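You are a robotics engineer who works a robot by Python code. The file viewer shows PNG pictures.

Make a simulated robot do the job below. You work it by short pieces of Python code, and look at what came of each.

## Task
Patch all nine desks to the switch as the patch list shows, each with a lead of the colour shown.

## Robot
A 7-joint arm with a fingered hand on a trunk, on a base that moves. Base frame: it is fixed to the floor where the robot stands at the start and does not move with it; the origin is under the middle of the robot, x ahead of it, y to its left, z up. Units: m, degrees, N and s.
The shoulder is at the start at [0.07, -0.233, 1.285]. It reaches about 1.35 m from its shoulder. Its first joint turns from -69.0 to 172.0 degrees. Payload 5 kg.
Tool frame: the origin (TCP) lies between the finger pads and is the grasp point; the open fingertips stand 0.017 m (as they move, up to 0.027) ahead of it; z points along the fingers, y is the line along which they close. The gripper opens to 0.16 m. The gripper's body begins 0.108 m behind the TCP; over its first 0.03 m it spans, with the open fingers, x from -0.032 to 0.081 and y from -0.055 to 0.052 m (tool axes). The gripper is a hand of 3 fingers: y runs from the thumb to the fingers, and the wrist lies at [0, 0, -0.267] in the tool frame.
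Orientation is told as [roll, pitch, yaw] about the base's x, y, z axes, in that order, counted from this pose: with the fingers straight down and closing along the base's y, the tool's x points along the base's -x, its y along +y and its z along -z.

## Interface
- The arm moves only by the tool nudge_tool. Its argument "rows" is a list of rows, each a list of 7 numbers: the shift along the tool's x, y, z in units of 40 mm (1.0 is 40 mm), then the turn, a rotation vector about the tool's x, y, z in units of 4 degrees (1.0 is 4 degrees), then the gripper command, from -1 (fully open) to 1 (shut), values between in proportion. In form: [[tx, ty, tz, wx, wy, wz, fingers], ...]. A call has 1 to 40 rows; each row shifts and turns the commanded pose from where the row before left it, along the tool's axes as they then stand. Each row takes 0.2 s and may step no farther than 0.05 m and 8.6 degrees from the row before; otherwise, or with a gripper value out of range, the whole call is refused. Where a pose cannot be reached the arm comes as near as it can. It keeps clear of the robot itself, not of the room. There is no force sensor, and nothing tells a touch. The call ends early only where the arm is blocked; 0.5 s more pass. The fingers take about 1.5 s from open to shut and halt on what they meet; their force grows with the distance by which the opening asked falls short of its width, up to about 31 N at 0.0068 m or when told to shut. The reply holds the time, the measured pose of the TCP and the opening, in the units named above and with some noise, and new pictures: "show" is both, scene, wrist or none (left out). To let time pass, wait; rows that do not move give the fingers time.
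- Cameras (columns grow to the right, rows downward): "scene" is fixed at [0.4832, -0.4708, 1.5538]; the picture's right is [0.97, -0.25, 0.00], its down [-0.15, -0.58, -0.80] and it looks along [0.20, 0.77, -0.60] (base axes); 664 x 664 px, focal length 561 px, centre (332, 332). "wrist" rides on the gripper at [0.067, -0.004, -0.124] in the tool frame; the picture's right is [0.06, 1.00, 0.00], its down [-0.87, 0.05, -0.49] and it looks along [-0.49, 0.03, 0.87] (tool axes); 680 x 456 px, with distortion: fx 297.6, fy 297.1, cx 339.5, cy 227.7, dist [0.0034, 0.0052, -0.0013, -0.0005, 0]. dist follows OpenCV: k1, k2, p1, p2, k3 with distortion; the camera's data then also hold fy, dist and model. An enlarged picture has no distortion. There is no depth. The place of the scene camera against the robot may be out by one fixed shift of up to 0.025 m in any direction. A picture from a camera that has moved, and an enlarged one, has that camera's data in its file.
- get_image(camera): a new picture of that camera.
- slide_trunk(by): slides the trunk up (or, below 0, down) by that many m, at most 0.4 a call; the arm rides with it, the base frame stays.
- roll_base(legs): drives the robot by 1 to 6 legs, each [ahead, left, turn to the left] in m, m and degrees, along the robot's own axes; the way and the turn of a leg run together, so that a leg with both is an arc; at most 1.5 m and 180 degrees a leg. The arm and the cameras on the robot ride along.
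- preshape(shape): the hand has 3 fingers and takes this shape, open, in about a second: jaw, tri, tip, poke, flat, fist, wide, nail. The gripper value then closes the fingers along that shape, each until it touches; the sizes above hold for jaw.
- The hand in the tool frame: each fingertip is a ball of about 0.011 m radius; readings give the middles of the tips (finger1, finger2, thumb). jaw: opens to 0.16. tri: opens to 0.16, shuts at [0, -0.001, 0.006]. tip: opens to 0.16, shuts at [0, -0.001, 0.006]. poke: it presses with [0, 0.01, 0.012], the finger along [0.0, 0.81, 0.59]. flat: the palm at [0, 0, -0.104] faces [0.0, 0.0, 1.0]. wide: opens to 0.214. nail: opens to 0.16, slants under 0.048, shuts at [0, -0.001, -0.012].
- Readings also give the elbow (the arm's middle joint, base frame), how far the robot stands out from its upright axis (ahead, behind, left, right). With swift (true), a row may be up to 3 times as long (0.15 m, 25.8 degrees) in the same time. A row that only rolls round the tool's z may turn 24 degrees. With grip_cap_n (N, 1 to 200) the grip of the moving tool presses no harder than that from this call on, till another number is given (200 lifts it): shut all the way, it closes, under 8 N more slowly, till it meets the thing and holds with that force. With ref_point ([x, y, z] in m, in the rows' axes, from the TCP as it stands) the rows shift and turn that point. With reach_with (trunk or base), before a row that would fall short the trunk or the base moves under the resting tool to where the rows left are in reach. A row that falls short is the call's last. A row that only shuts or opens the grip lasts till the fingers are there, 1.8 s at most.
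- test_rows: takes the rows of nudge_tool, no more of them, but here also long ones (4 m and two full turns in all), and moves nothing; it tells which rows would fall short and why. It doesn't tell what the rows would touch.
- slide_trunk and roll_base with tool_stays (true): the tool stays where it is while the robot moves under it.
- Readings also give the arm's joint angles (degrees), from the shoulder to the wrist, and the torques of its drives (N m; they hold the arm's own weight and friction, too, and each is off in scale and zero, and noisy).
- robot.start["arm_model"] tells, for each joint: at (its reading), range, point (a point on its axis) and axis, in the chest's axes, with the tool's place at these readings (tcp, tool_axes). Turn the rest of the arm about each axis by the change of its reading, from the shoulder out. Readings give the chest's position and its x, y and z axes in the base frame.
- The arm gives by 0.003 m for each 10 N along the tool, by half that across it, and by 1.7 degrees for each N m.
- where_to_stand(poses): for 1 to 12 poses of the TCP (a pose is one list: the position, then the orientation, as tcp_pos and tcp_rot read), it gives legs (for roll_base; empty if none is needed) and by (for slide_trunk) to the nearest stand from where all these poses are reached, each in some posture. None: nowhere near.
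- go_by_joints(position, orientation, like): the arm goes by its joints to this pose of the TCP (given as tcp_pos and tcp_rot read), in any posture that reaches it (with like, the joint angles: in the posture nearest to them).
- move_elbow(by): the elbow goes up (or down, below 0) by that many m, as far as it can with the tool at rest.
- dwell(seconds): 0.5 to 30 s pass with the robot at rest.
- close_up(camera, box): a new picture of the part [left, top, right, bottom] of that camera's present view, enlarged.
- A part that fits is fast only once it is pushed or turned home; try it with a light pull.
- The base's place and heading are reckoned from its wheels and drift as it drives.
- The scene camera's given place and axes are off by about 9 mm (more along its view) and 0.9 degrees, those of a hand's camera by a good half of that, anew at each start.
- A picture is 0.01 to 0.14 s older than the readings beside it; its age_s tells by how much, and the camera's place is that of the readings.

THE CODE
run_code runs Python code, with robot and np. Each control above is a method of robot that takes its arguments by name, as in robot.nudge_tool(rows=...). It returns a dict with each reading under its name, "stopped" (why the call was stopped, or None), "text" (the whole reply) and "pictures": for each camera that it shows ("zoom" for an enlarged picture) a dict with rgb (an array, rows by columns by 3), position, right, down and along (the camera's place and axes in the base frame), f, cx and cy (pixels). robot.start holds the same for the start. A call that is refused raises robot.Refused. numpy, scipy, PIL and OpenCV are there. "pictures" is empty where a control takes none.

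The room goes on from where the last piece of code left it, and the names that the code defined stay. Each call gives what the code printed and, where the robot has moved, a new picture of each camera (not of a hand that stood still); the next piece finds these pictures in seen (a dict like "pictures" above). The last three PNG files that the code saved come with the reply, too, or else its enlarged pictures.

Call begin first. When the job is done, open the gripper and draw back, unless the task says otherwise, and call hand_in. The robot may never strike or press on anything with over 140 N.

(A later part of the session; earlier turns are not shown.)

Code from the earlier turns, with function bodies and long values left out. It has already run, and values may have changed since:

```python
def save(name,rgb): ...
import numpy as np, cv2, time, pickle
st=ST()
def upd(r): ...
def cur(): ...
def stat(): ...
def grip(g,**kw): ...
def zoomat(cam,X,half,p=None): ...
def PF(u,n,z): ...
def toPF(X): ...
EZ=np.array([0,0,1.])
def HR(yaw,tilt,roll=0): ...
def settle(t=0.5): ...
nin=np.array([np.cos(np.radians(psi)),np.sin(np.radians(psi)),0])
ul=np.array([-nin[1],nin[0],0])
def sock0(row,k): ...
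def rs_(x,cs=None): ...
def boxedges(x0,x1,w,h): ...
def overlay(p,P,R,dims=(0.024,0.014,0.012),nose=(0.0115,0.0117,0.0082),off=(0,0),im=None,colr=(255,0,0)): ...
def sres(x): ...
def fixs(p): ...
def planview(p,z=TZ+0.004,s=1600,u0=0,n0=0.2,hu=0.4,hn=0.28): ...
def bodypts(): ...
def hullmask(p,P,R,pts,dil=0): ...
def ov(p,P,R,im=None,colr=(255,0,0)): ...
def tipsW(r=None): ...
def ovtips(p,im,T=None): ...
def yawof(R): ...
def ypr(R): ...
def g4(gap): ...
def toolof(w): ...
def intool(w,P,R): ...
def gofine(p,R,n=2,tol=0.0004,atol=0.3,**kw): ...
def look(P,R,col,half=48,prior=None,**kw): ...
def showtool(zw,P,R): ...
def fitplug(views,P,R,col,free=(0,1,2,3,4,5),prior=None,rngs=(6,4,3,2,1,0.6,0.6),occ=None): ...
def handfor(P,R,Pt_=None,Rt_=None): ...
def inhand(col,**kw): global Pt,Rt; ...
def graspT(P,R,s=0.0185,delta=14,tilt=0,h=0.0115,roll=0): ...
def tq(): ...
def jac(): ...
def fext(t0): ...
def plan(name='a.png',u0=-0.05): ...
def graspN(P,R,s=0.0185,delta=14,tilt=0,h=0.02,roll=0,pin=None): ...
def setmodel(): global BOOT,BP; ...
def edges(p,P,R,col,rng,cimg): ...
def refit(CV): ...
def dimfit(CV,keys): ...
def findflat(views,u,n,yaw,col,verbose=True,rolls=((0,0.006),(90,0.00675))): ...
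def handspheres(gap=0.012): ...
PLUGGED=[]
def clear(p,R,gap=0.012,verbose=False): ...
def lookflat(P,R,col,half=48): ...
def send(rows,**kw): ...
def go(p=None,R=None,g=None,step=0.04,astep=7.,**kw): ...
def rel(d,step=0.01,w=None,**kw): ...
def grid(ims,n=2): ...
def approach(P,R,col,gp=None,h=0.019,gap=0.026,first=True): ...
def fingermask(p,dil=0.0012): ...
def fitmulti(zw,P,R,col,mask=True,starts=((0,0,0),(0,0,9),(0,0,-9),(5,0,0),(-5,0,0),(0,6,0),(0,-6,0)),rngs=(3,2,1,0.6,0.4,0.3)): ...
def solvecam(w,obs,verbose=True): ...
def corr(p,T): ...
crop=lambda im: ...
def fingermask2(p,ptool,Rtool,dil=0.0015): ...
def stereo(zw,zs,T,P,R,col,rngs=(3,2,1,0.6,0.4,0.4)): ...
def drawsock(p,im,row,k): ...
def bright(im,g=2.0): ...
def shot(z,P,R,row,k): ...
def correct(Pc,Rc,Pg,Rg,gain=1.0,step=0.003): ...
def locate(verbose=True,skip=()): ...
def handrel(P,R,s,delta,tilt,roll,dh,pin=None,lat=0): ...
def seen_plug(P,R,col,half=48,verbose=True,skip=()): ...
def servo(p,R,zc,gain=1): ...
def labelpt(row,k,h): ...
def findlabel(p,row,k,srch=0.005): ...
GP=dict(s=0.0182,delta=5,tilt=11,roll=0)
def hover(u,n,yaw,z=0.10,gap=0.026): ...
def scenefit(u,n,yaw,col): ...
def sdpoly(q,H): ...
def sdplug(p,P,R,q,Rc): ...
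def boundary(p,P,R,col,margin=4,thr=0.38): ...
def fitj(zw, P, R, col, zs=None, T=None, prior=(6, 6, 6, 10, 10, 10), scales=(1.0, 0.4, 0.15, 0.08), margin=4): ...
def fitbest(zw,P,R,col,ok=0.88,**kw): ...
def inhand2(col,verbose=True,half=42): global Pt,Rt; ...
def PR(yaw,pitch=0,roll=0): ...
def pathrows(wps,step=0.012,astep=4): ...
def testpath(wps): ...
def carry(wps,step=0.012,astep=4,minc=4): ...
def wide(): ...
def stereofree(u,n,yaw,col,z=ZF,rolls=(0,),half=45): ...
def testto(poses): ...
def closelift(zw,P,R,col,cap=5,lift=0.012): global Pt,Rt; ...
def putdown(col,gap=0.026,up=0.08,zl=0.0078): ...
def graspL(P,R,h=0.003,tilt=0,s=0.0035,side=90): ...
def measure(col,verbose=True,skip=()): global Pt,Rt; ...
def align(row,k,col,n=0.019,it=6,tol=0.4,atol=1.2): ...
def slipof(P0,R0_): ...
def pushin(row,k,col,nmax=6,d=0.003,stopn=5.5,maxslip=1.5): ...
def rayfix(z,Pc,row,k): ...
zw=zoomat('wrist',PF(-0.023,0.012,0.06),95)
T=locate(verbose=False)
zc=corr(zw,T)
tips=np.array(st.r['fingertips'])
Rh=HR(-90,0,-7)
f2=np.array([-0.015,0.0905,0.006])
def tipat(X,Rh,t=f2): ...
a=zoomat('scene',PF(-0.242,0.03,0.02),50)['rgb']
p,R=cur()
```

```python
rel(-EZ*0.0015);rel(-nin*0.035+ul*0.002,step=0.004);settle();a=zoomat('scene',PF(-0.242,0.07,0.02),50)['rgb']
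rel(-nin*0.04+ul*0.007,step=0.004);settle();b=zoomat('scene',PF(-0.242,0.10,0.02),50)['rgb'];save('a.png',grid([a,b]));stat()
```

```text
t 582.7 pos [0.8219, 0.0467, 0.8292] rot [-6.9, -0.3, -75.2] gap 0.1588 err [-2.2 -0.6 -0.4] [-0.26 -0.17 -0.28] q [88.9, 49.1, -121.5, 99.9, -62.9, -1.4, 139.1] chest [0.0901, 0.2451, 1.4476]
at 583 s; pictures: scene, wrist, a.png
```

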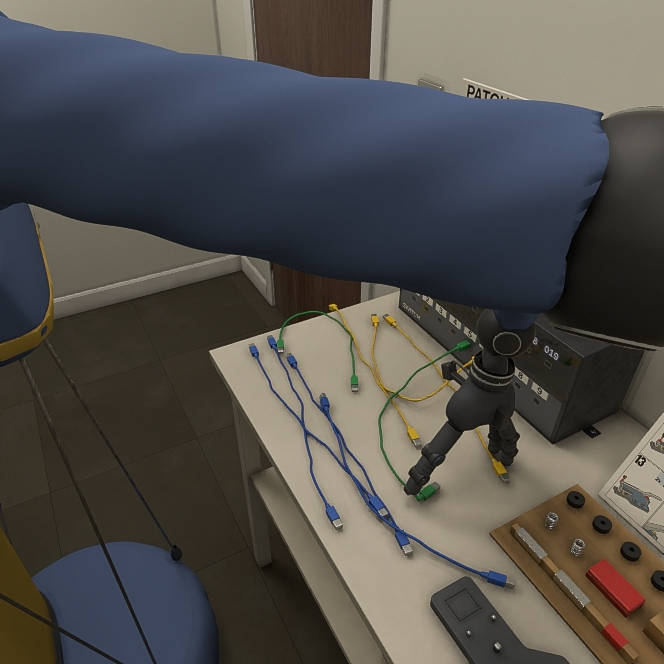

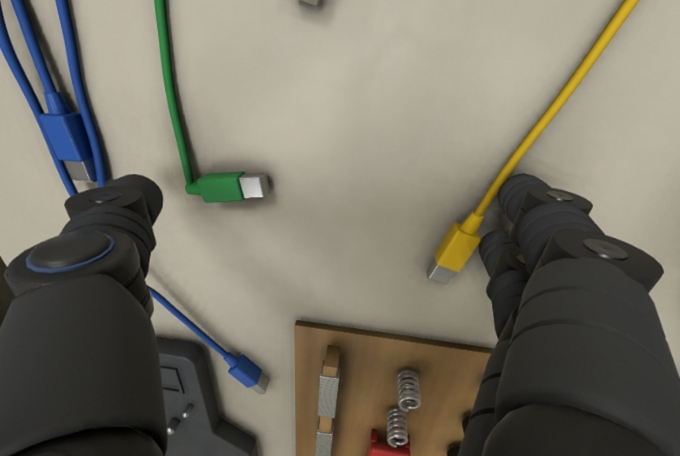

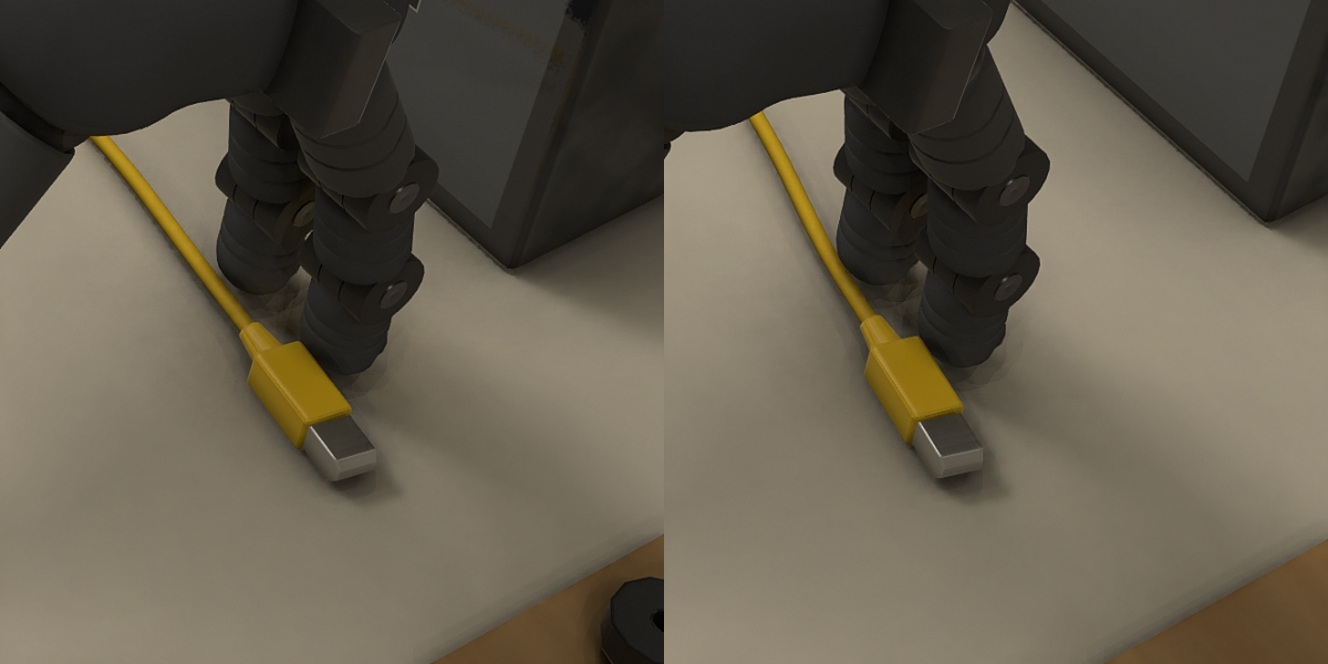

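```python
rel(nin*0.003+EZ*0.02,step=0.005);rel(EZ*0.05,step=0.02);settle()
P,R,zs=scenefit(-0.249,0.122,-106,'y')
p,Rh=graspN(P,R,h=0.07,**GP);print(testto([(p,Rh),graspN(P,R,h=0.019,**GP)]),clear(*graspN(P,R,h=0.019,**GP),0.026))
grip(g4(0.026));go(p,Rh,g=g4(0.026));settle();stat()
zw,P,R=approach(P,R,'y');ims,inf=closelift(zw,P,R,'y',cap=6);save('a.png',grid(ims));stat()
```

```text
scene [-250.   124.8    6.1] -106.2 {'n': [68], 'inl': 47, 'med': 0.102}
every row is in reach {'table': (1.6, 16), 'panel': (27.2, 9), 'list': (103.7, 59), 'plugs': (107.5, 62)}
t 590.6 pos [0.8936, 0.0551, 0.856] rot [-0.9, -11.2, -86.0] gap 0.0253 err [ 0.2 -0.9 -0.2] [-0.24 -0.09  0.04] q [90.4, 42.5, -120.4, 94.3, -70.3, -6.8, 152.4] chest [0.0901, 0.2445, 1.4448]
flat [-251.1  123.8    6.1] -105.9 {'n': [113], 'inl': 67, 'med': 0.051} | freez [-248.5  123.     9.2] {'n': [113], 'inl': 109, 'med': 0.025}
flat [-250.4  123.9    6.1] -106.1 {'n': [112], 'inl': 66, 'med': 0.055} | freez [-247.8  123.1    9. ] {'n': [113], 'inl': 108, 'med': 0.03}
flat [-250.6  122.5    6.1] -106.0 {'n': [108], 'inl': 70, 'med': 0.083} | freez [-248.6  121.9    8. ] {'n': [108], 'inl': 103, 'med': 0.029}
 off (along,lat,up) [ 1.6 -0.9 -0.5]
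flat [-250.2  124.2    6.1] -106.0 {'n': [108], 'inl': 64, 'med': 0.055} | freez [-247.4  123.3    8.8] {'n': [108], 'inl': 104, 'med': 0.029}
 off (along,lat,up) [ 0.2 -0.  -0.2]
inhand [-22.1  -3.    3.3] [-6.5 14.7 -0.5] {'inl': 82, 'n': [98, 0], 'med': 0.024, 'frac': 0.92, 'cost': 1.12} [[0.0151, 0.0094, -0.0123], [-0.0145, 0.012, -0.0107], [0.0, -0.0155, -0.0132]]
inhand [-22.1  -2.2   5.2] [-4.5 18.4 -0.2] {'inl': 79, 'n': [92, 0], 'med': 0.017, 'frac': 0.94, 'cost': 1.0} [[0.0154, 0.0084, -0.012], [-0.0145, 0.012, -0.0107], [0.0, -0.0155, -0.0132]]
t 600.3 pos [0.895, 0.0572, 0.8183] rot [-1.0, -11.2, -85.6] gap 0.0021 err [ 1.5  0.9 -0.5] [-0.24  0.01  0.18] q [87.0, 41.5, -119.8, 91.7, -68.6, -8.4, 150.9] chest [0.0901, 0.2444, 1.4448]
at 600 s; pictures: scene, wrist, a.png
```

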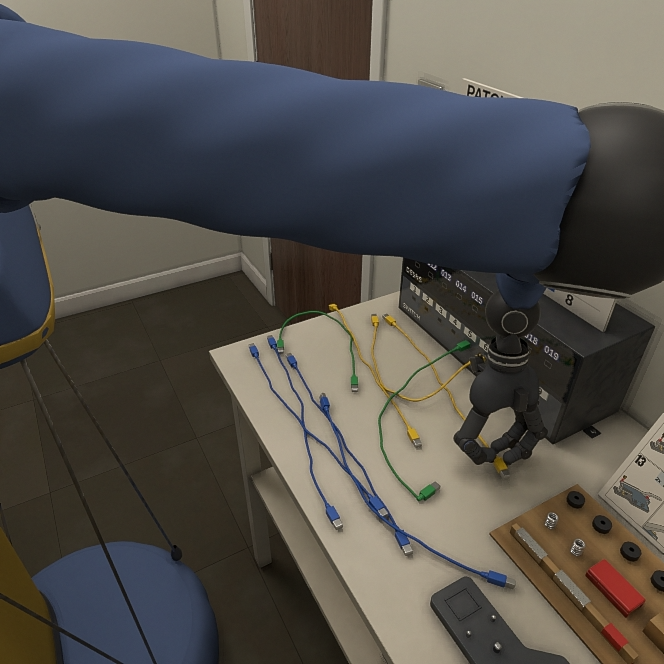

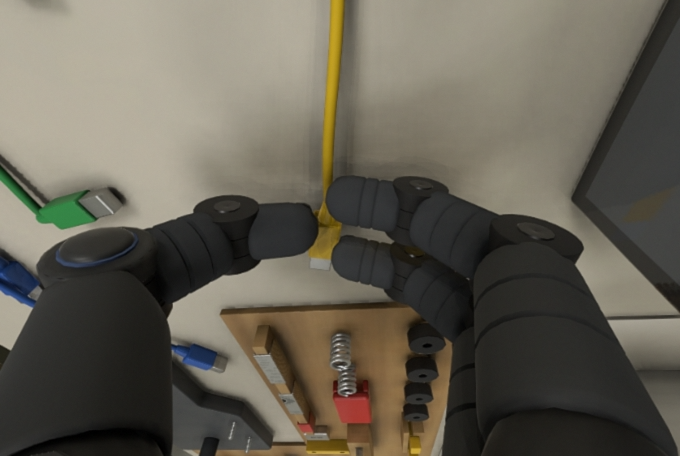

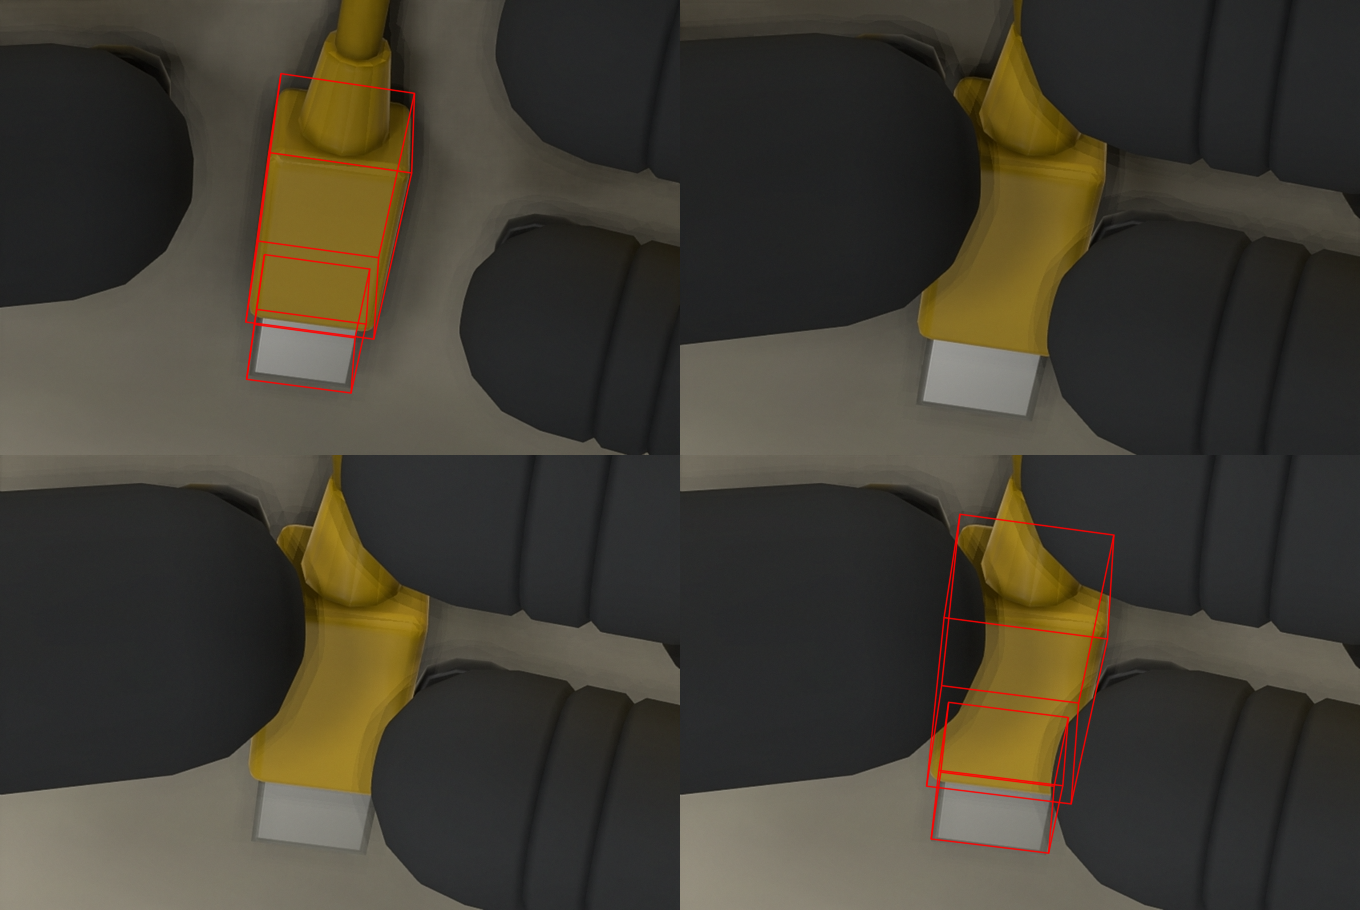

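```python
wps=[(-0.24,0.115,0.025,-70,0,0),(-0.225,0.085,0.035,-35,0,0),(-0.18,0.045,0.05,-10,0,0)]
print(testpath(wps));carry(wps,step=0.01);inhand2('y');a=wide()
wps=[(-0.135,0.035,0.07,0,0,0),(-0.092,0.033,0.069,0,0,0)]
print(testpath(wps));carry(wps,step=0.008);z,Pc,Rc,inf=measure('y');save('a.png',grid([a,wide()]));save('b.png',shot(z,Pc,Rc,0,7))
```

```text
('every row is in reach', 15.1)
inhand [-23.   -2.3   6.8] [-4.8 18.6 -1.2] {'inl': 83, 'n': [95, 0], 'med': 0.024, 'frac': 0.94, 'cost': 1.11} [[0.0154, 0.0084, -0.012], [-0.0145, 0.012, -0.0107], [0.0, -0.0155, -0.0132]]
('every row is in reach', 23.3)
tool [-22.9  -2.3   6.5] [-4.9 16.2 -1.5] | PF [-90.2  36.3  70.6] [ 0.2 -2.7 -0.5] frac 0.88 ns 5
at 610 s; pictures: scene, wrist, a.png, b.png
```

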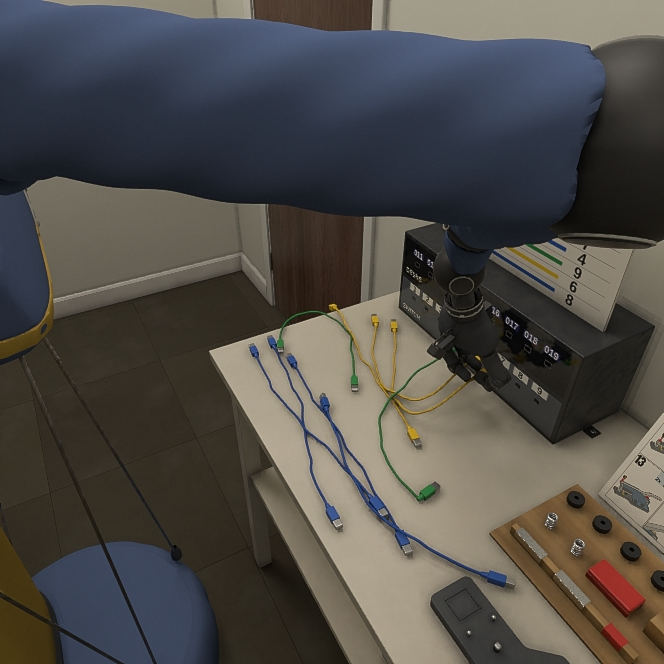

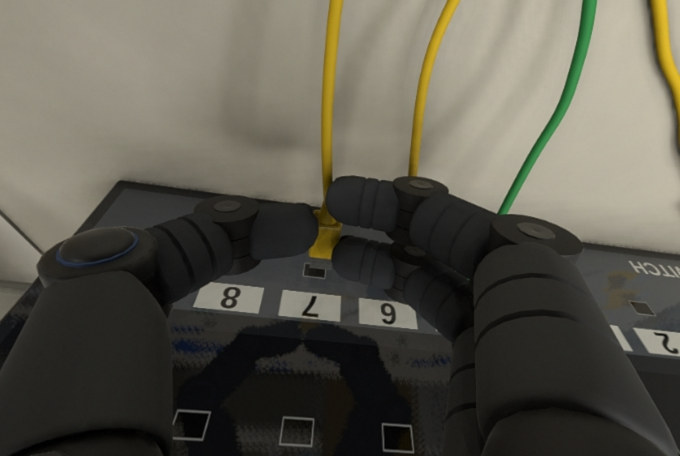

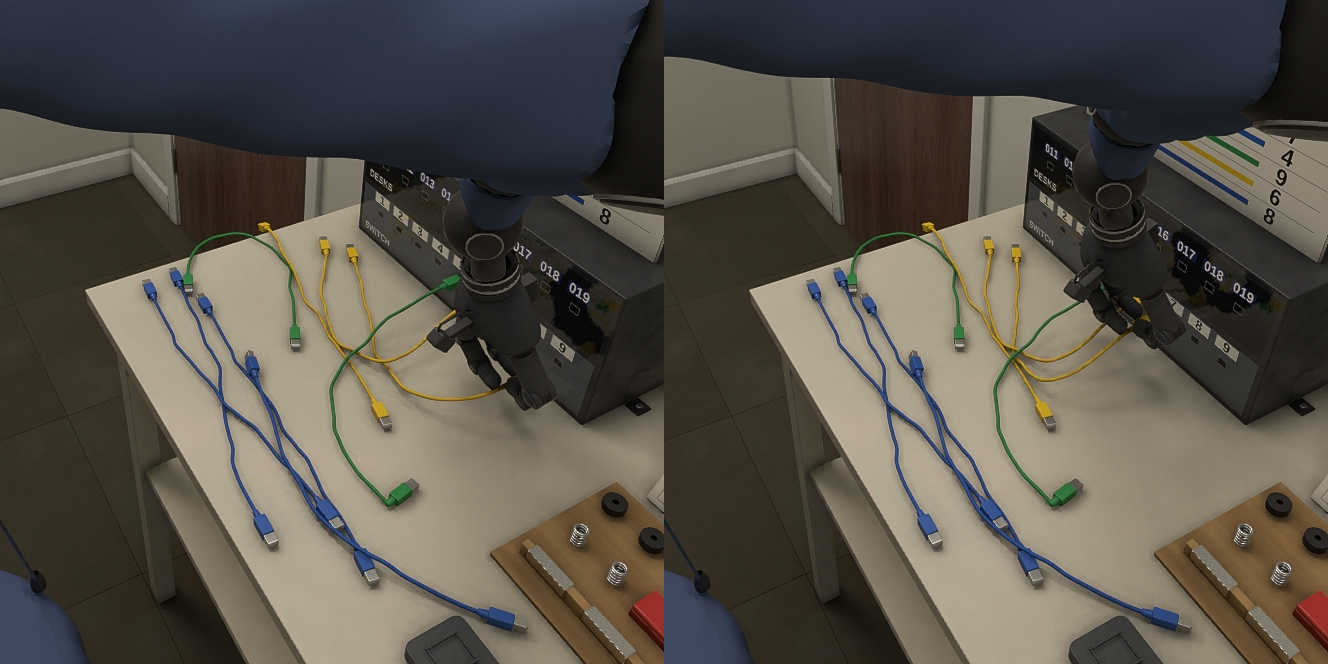

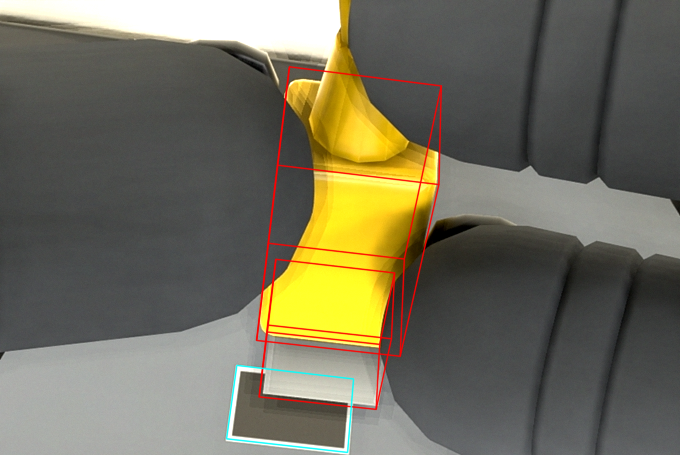

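```python
z,Pc,Rc=align(0,7,'y');im0=shot(z,Pc,Rc,0,7)
z,Pc,Rc,ims=pushin(0,7,'y',nmax=4,stopn=8);save('a.png',grid([im0]+ims[-3:]));print(rayfix(z,Pc,0,7))
```

```text
tool [-22.7  -2.2   6.1] [-4.8 14.9 -1.4] | PF [-90.2  36.6  70.9] [ 0.2 -3.9 -0.4] frac 0.88 ns 5
tool [-22.4  -2.2   5.9] [-4.7 16.  -1.4] | PF [-92.   18.   59.6] [-0.2  1.   0. ] frac 0.91 ns 3
clear {'table': (55.2, 15), 'panel': (20.8, 17), 'list': (75.5, 60), 'plugs': (5.1, 20)}
tool [-21.9  -2.1   5.4] [-4.2 18.2 -0.7] | PF [-92.4  16.3  60.3] [0.3 3.1 0.6] frac 0.91 ns 2
   slip 0.3 rot 2.3 F [ 0.7 -1.4 -1.1]
tool [-22.5  -2.    4. ] [-4.1 14.6 -1.9] | PF [-92.1  13.7  61.3] [ 0.4 -0.5 -0.6] frac 0.97 ns 2
   slip -1.7 rot 1.7 F [ 0.9 -0.7 -2.2]
tool [-21.4  -2.    4.7] [-4.9 13.8 -1.6] | PF [-92.2  12.6  61.4] [-0.3 -1.2 -0.2] frac 0.98 ns 1
   slip 0.3 rot 2.3 F [ 1.4  0.6 -3.3]
tool [-18.5  -1.7   3.6] [-5.1 13.7 -1.5] | PF [-92.2  12.1  61.1] [-0.7 -1.4 -0.1] frac 0.99 ns 1
   slip 3.2 rot 2.4 F [ 1.8  1.  -2.6]
[-92.105   10.8418  60.    ]
at 616 s; pictures: scene, wrist, a.png
```

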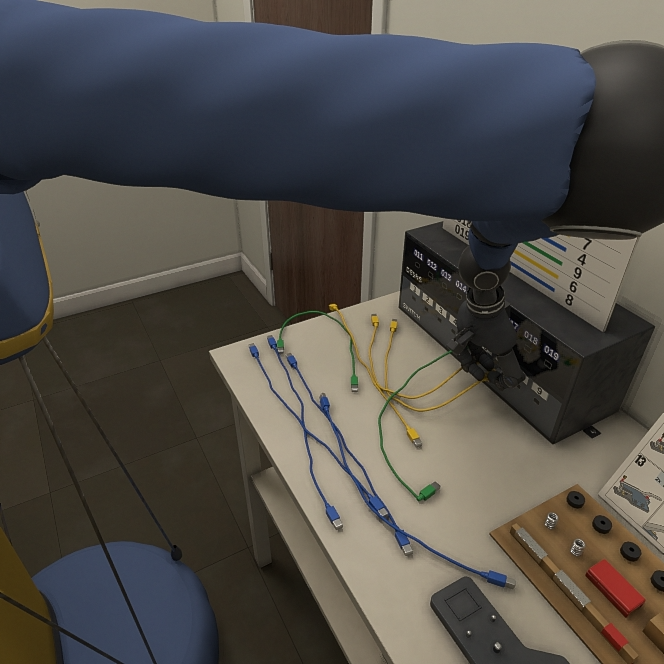

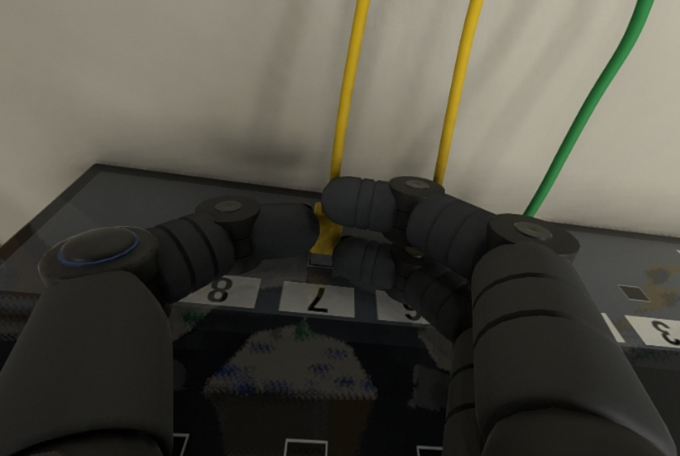

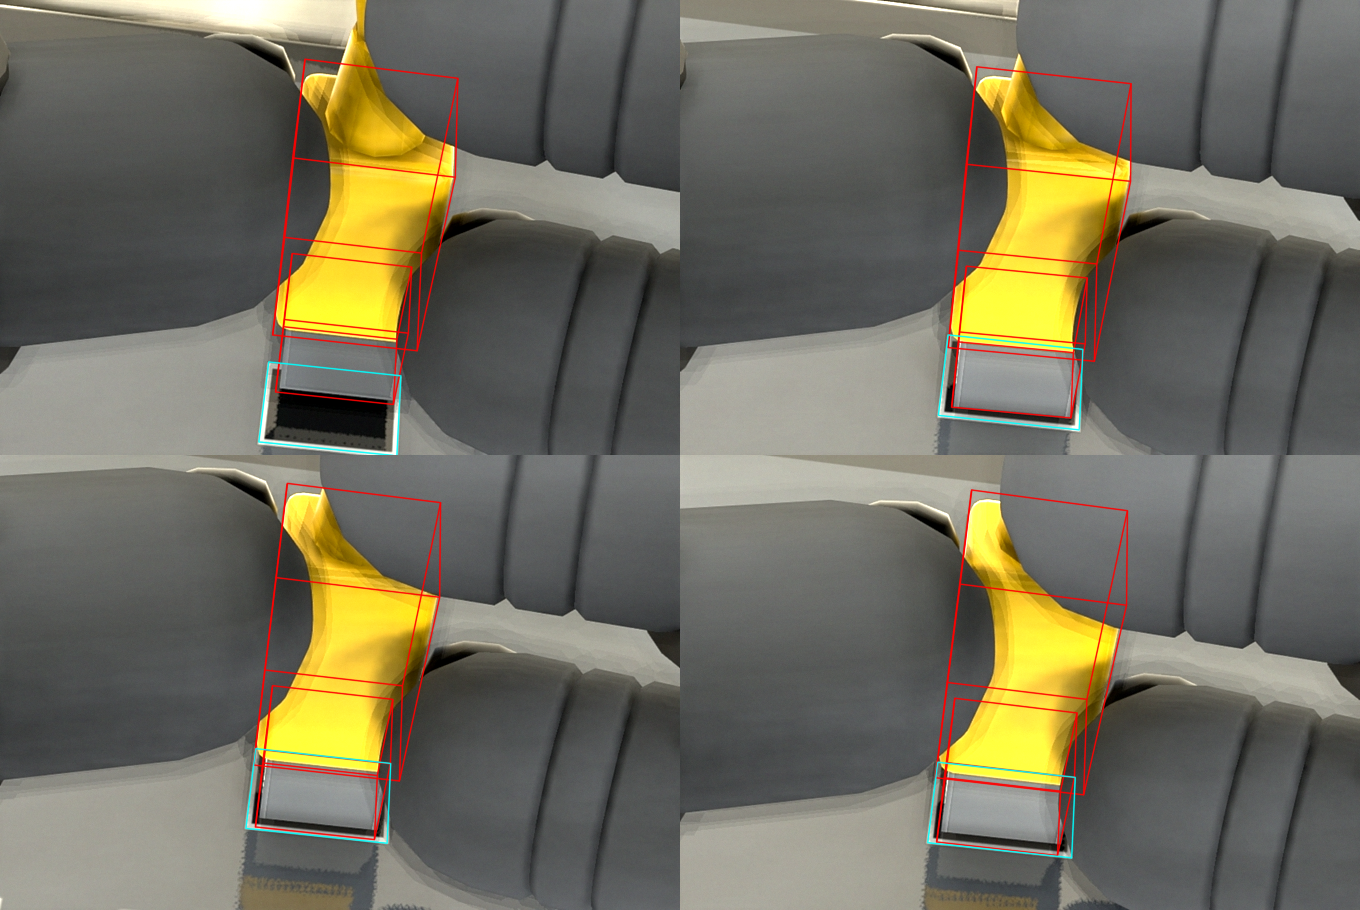

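```python
print(st.r['fingertips']);stat();zs=zoomat('scene',Pc,40);save('a.png',shot(zs,Pc,Rc,0,7));zw=zoomat('wrist',Pc-nin*0.015,70);save('b.png',bright(zw['rgb']))
```

```text
[[0.0151, 0.007, -0.0134], [-0.0154, 0.0131, -0.01], [0.0, -0.0155, -0.0132]]
t 616.2 pos [0.9454, 0.2104, 0.8578] rot [0.2, -14.8, 19.3] gap 0.0016 err [-1.3  1.  -0.7] [-0.11 -0.03 -0.12] q [90.1, 39.0, -120.7, 96.5, -49.8, -15.2, 50.0] chest [0.0903, 0.2467, 1.4482]
at 616 s; pictures: a.png, b.png
```

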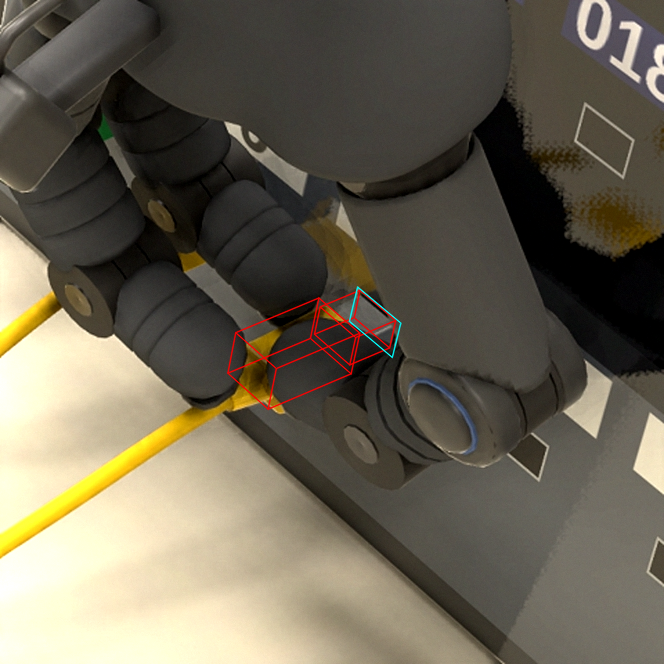

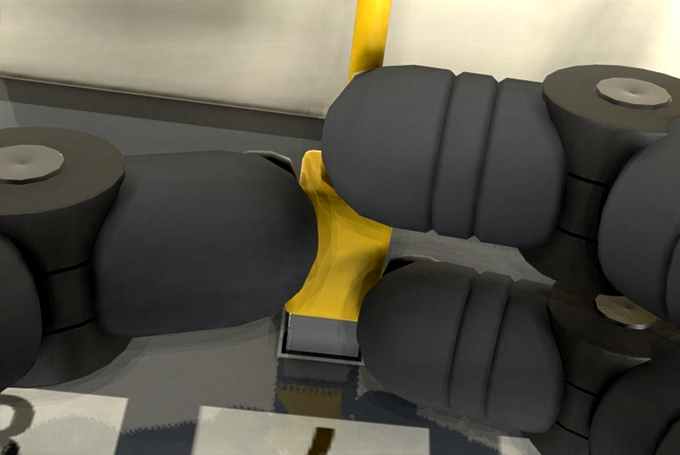

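```python
z,Pc,Rc,ims=pushin(0,7,'y',nmax=3,d=0.002,stopn=6,maxslip=2);save('a.png',grid(ims[-4:]));print(rayfix(z,Pc,0,7),st.r['fingertips'],clear(*toolof(z),0.012));stat()
```

```text
tool [-16.4  -1.3   2.9] [-4.3 14.  -1. ] | PF [-92.4  11.5  60.9] [ 0.2 -1.1  0.2] frac 0.99 ns 1
   slip 2.0 rot 0.9 F [-1.1 -0.1  1.3]
[-92.3192  10.5966  60.    ] [[0.0147, 0.0056, -0.0129], [-0.0154, 0.0131, -0.01], [0.0, -0.0155, -0.0132]] {'table': (55.1, 15), 'panel': (7.8, 17), 'list': (62.5, 60), 'plugs': (2.4, 20)}
t 617.4 pos [0.9473, 0.21, 0.8585] rot [0.2, -14.9, 19.3] gap 0.0016 err [-1.4  0.1  0. ] [-0.08 -0.13 -0.12] q [90.0, 38.9, -120.7, 96.2, -49.9, -15.0, 49.9] chest [0.0903, 0.2467, 1.4482]
at 617 s; pictures: scene, wrist, a.png
```

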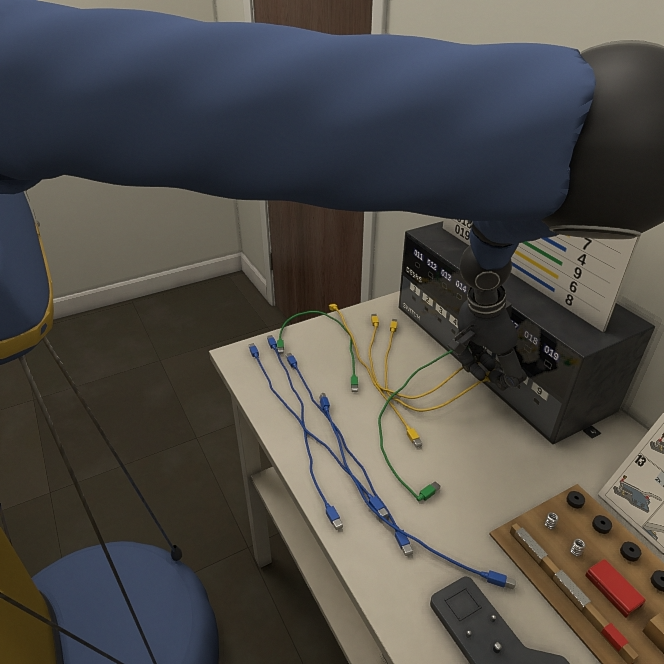

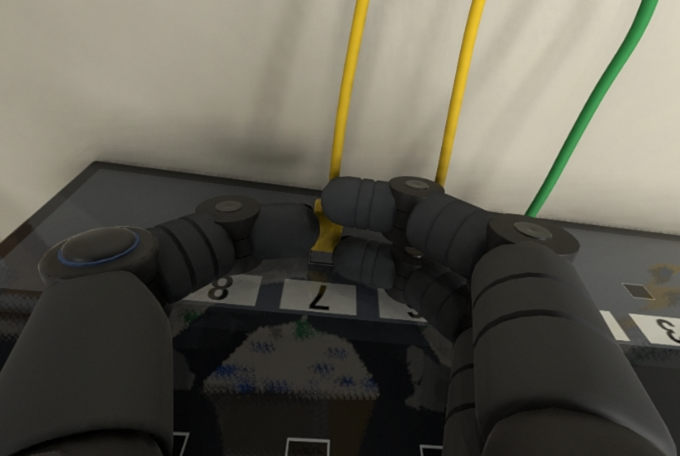

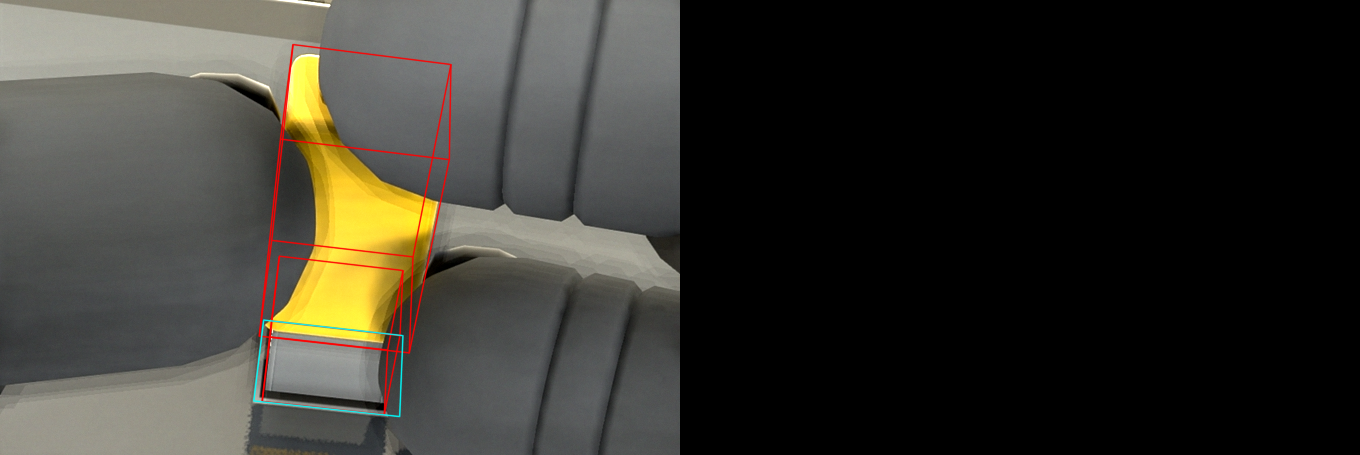

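```python
z,Pc,Rc,ims=pushin(0,7,'y',nmax=2,d=0.002,stopn=7,maxslip=4);save('a.png',grid(ims[-4:]));print(rayfix(z,Pc,0,7),st.r['fingertips'],clear(*toolof(z),0.012));stat();zs=zoomat('scene',Pc,40);save('b.png',shot(zs,Pc,Rc,0,7))
```

```text
tool [-14.9  -1.2   3. ] [-4.8 14.4 -0.9] | PF [-91.7  11.2  60.9] [-0.4 -0.7  0.5] frac 0.98 ns 1
   slip 1.9 rot 0.7 F [ 0.4 -1.3 -2. ]
tool [-13.2  -1.    2.7] [-4.3 15.  -1. ] | PF [-92.2  10.5  61. ] [ 0.1 -0.   0.2] frac 0.94 ns 1
   slip 3.8 rot 1.0 F [-0.1 -0.2 -1.3]
[-92.14     9.3879  60.    ] [[0.0143, 0.0059, -0.0138], [-0.0154, 0.0131, -0.01], [-0.0002, -0.0148, -0.013]] {'table': (55.9, 15), 'panel': (3.6, 17), 'list': (58.2, 60), 'plugs': (3.2, 20)}
t 619.3 pos [0.953, 0.2113, 0.8582] rot [0.2, -14.8, 19.3] gap 0.0012 err [ 0.5  0.4 -0.3] [-0.11 -0.03 -0.12] q [90.0, 38.7, -120.5, 95.7, -50.0, -14.7, 49.7] chest [0.0904, 0.2467, 1.4482]
at 619 s; pictures: scene, wrist, a.png, b.png
```

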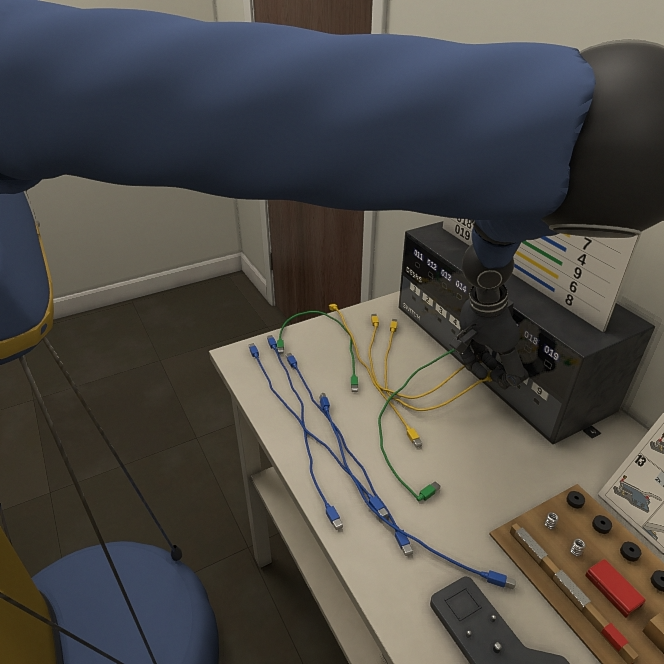

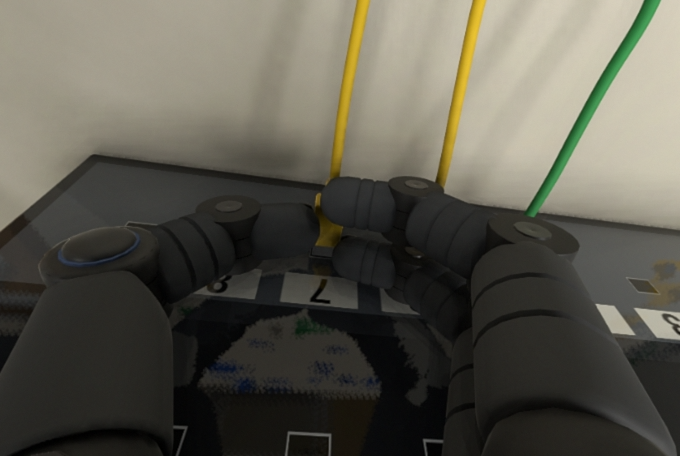

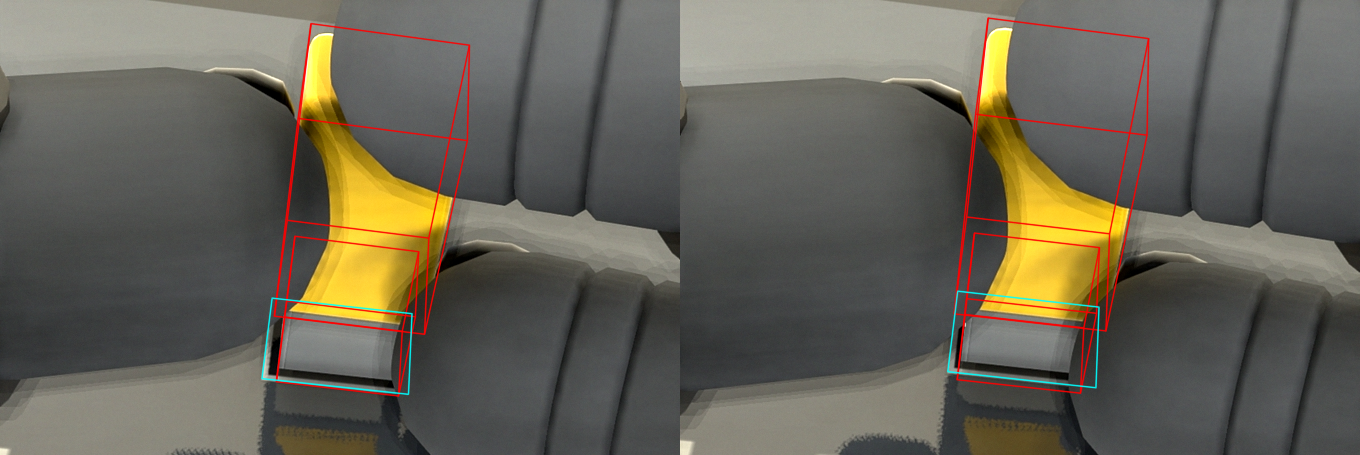

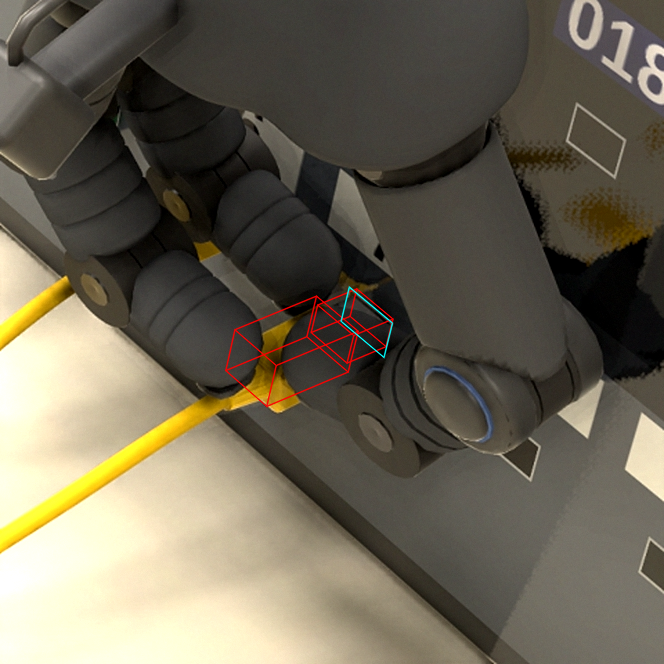

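```python
rel(EZ*0.002);settle();z,Pc,Rc,inf=measure('y',skip=[(0,7)]);print(rayfix(z,Pc,0,7));a=shot(z,Pc,Rc,0,7);s0=shot(zoomat('scene',Pc,30),Pc,Rc,0,7)
z,Pc,Rc,ims=pushin(0,7,'y',nmax=1,d=0.002,stopn=7,maxslip=4);save('a.png',grid([a]+ims));print(rayfix(z,Pc,0,7),st.r['fingertips'],clear(*toolof(z),0.012));stat();zs=zoomat('scene',Pc,30);save('b.png',grid([s0,shot(zs,Pc,Rc,0,7)]))
```

```text
tool [-13.1  -1.3   3.3] [-4.9 15.8 -0.9] | PF [-92.   11.1  61.7] [-0.4  0.9  0.5] frac 0.95 ns 1
[-91.8625   9.247   60.    ]
tool [-12.9  -1.3   3.3] [-5.  16.  -0.9] | PF [-92.   10.9  61.8] [-0.4  1.1  0.5] frac 0.96 ns 1
   slip 0.1 rot 0.2 F [ 1.1  3.  -0.3]
[-91.8558   9.0555  60.    ] [[0.0143, 0.0059, -0.0138], [-0.0154, 0.0131, -0.01], [0.0005, -0.0164, -0.0128]] {'table': (57.3, 15), 'panel': (3.8, 17), 'list': (58.2, 60), 'plugs': (4.4, 20)}
t 621.3 pos [0.9515, 0.212, 0.8596] rot [0.2, -14.7, 19.3] gap 0.0011 err [-3.   0.6 -0.9] [-0.14  0.06 -0.12] q [90.1, 38.6, -120.4, 95.7, -50.1, -14.6, 49.7] chest [0.0903, 0.2466, 1.4482]
at 621 s; pictures: scene, wrist, a.png, b.png
```

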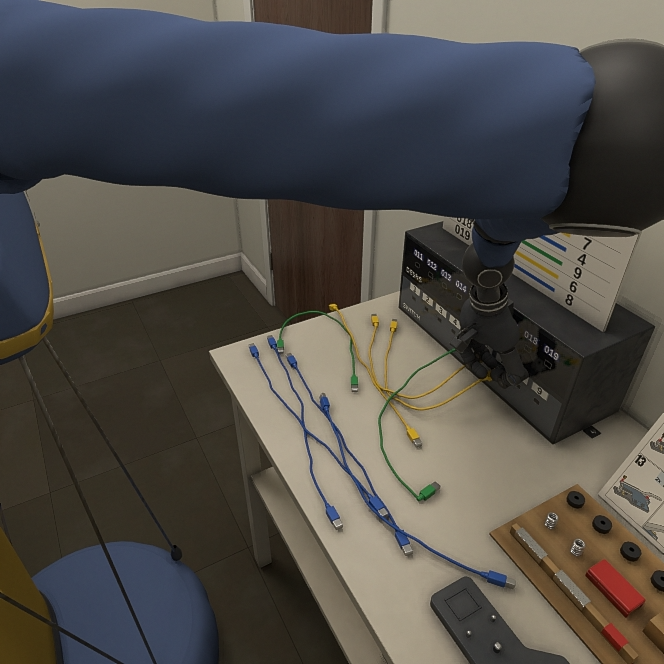

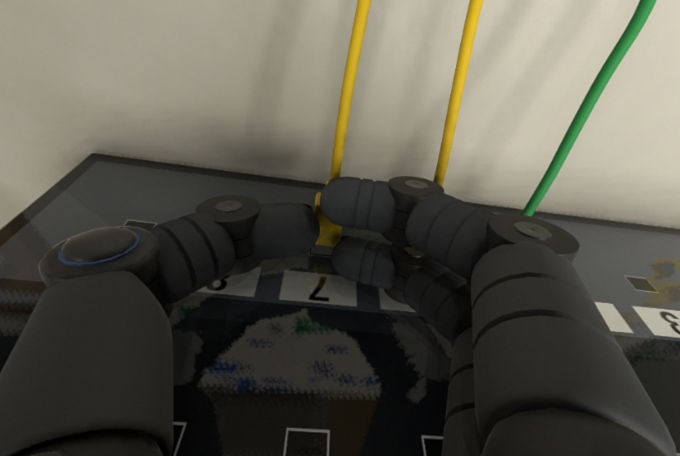

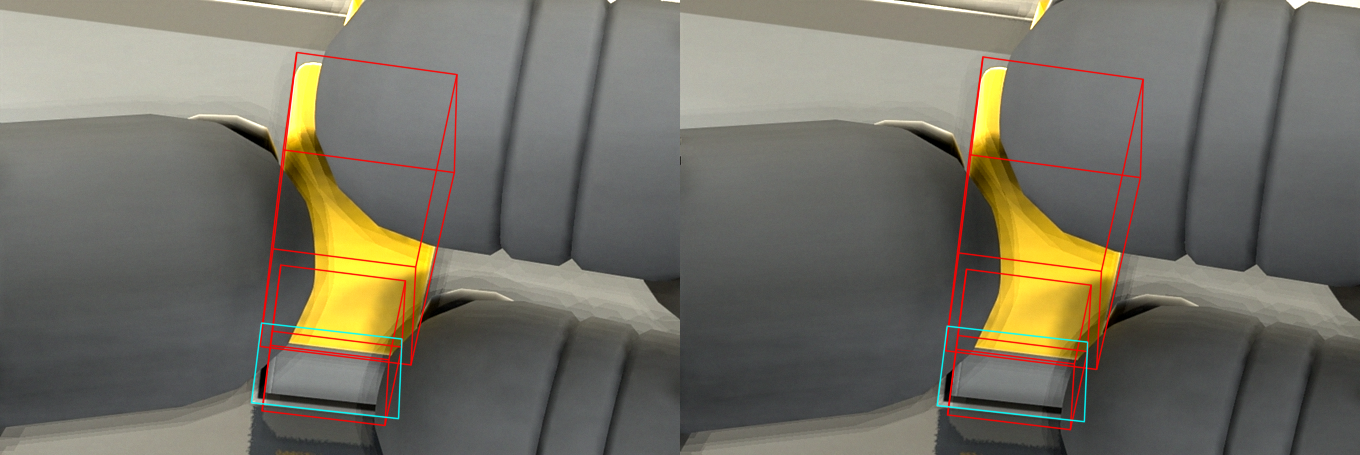

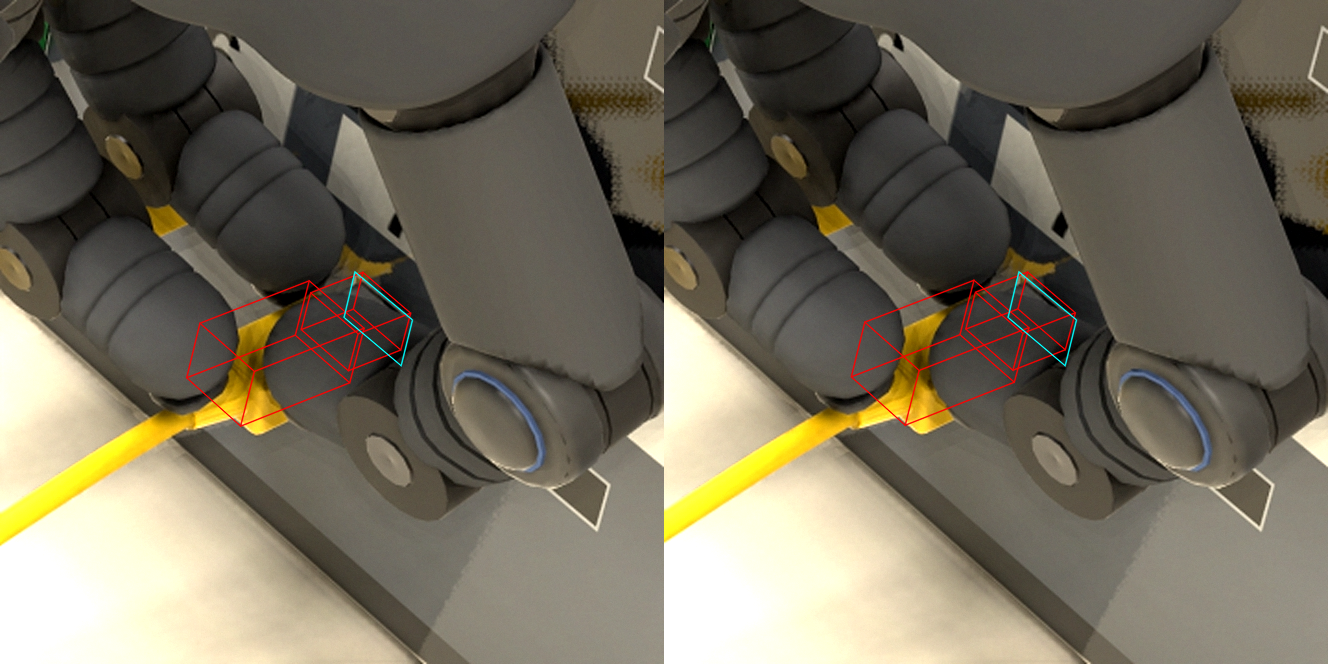

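```python
rel(-nin*0.0015);settle();grip(g4(0.022));settle()
rel(-nin*0.008+EZ*0.004,step=0.003);settle()
zc,zs,Ps,Rs,inf=seen_plug(sock0(0,7)-nin*0.009,PR(0,3,0),'y',skip=[(0,7)]);save('a.png',shot(zc,Ps,Rs,0,7));save('b.png',shot(zs,Ps,Rs,0,7));print(rayfix(zc,Ps,0,7))
```

```text
plug [-92.3   8.   59.9] [-0.5 -6.3 -0.1] {'n': [113, 37], 'inl': 103, 'med': 0.058} ns 1 tool [-21.8  -3.1  12.4] [-4.8  8.7 -1.6]
[-92.322    8.1468  60.    ]
at 626 s; pictures: scene, wrist, a.png, b.png
```

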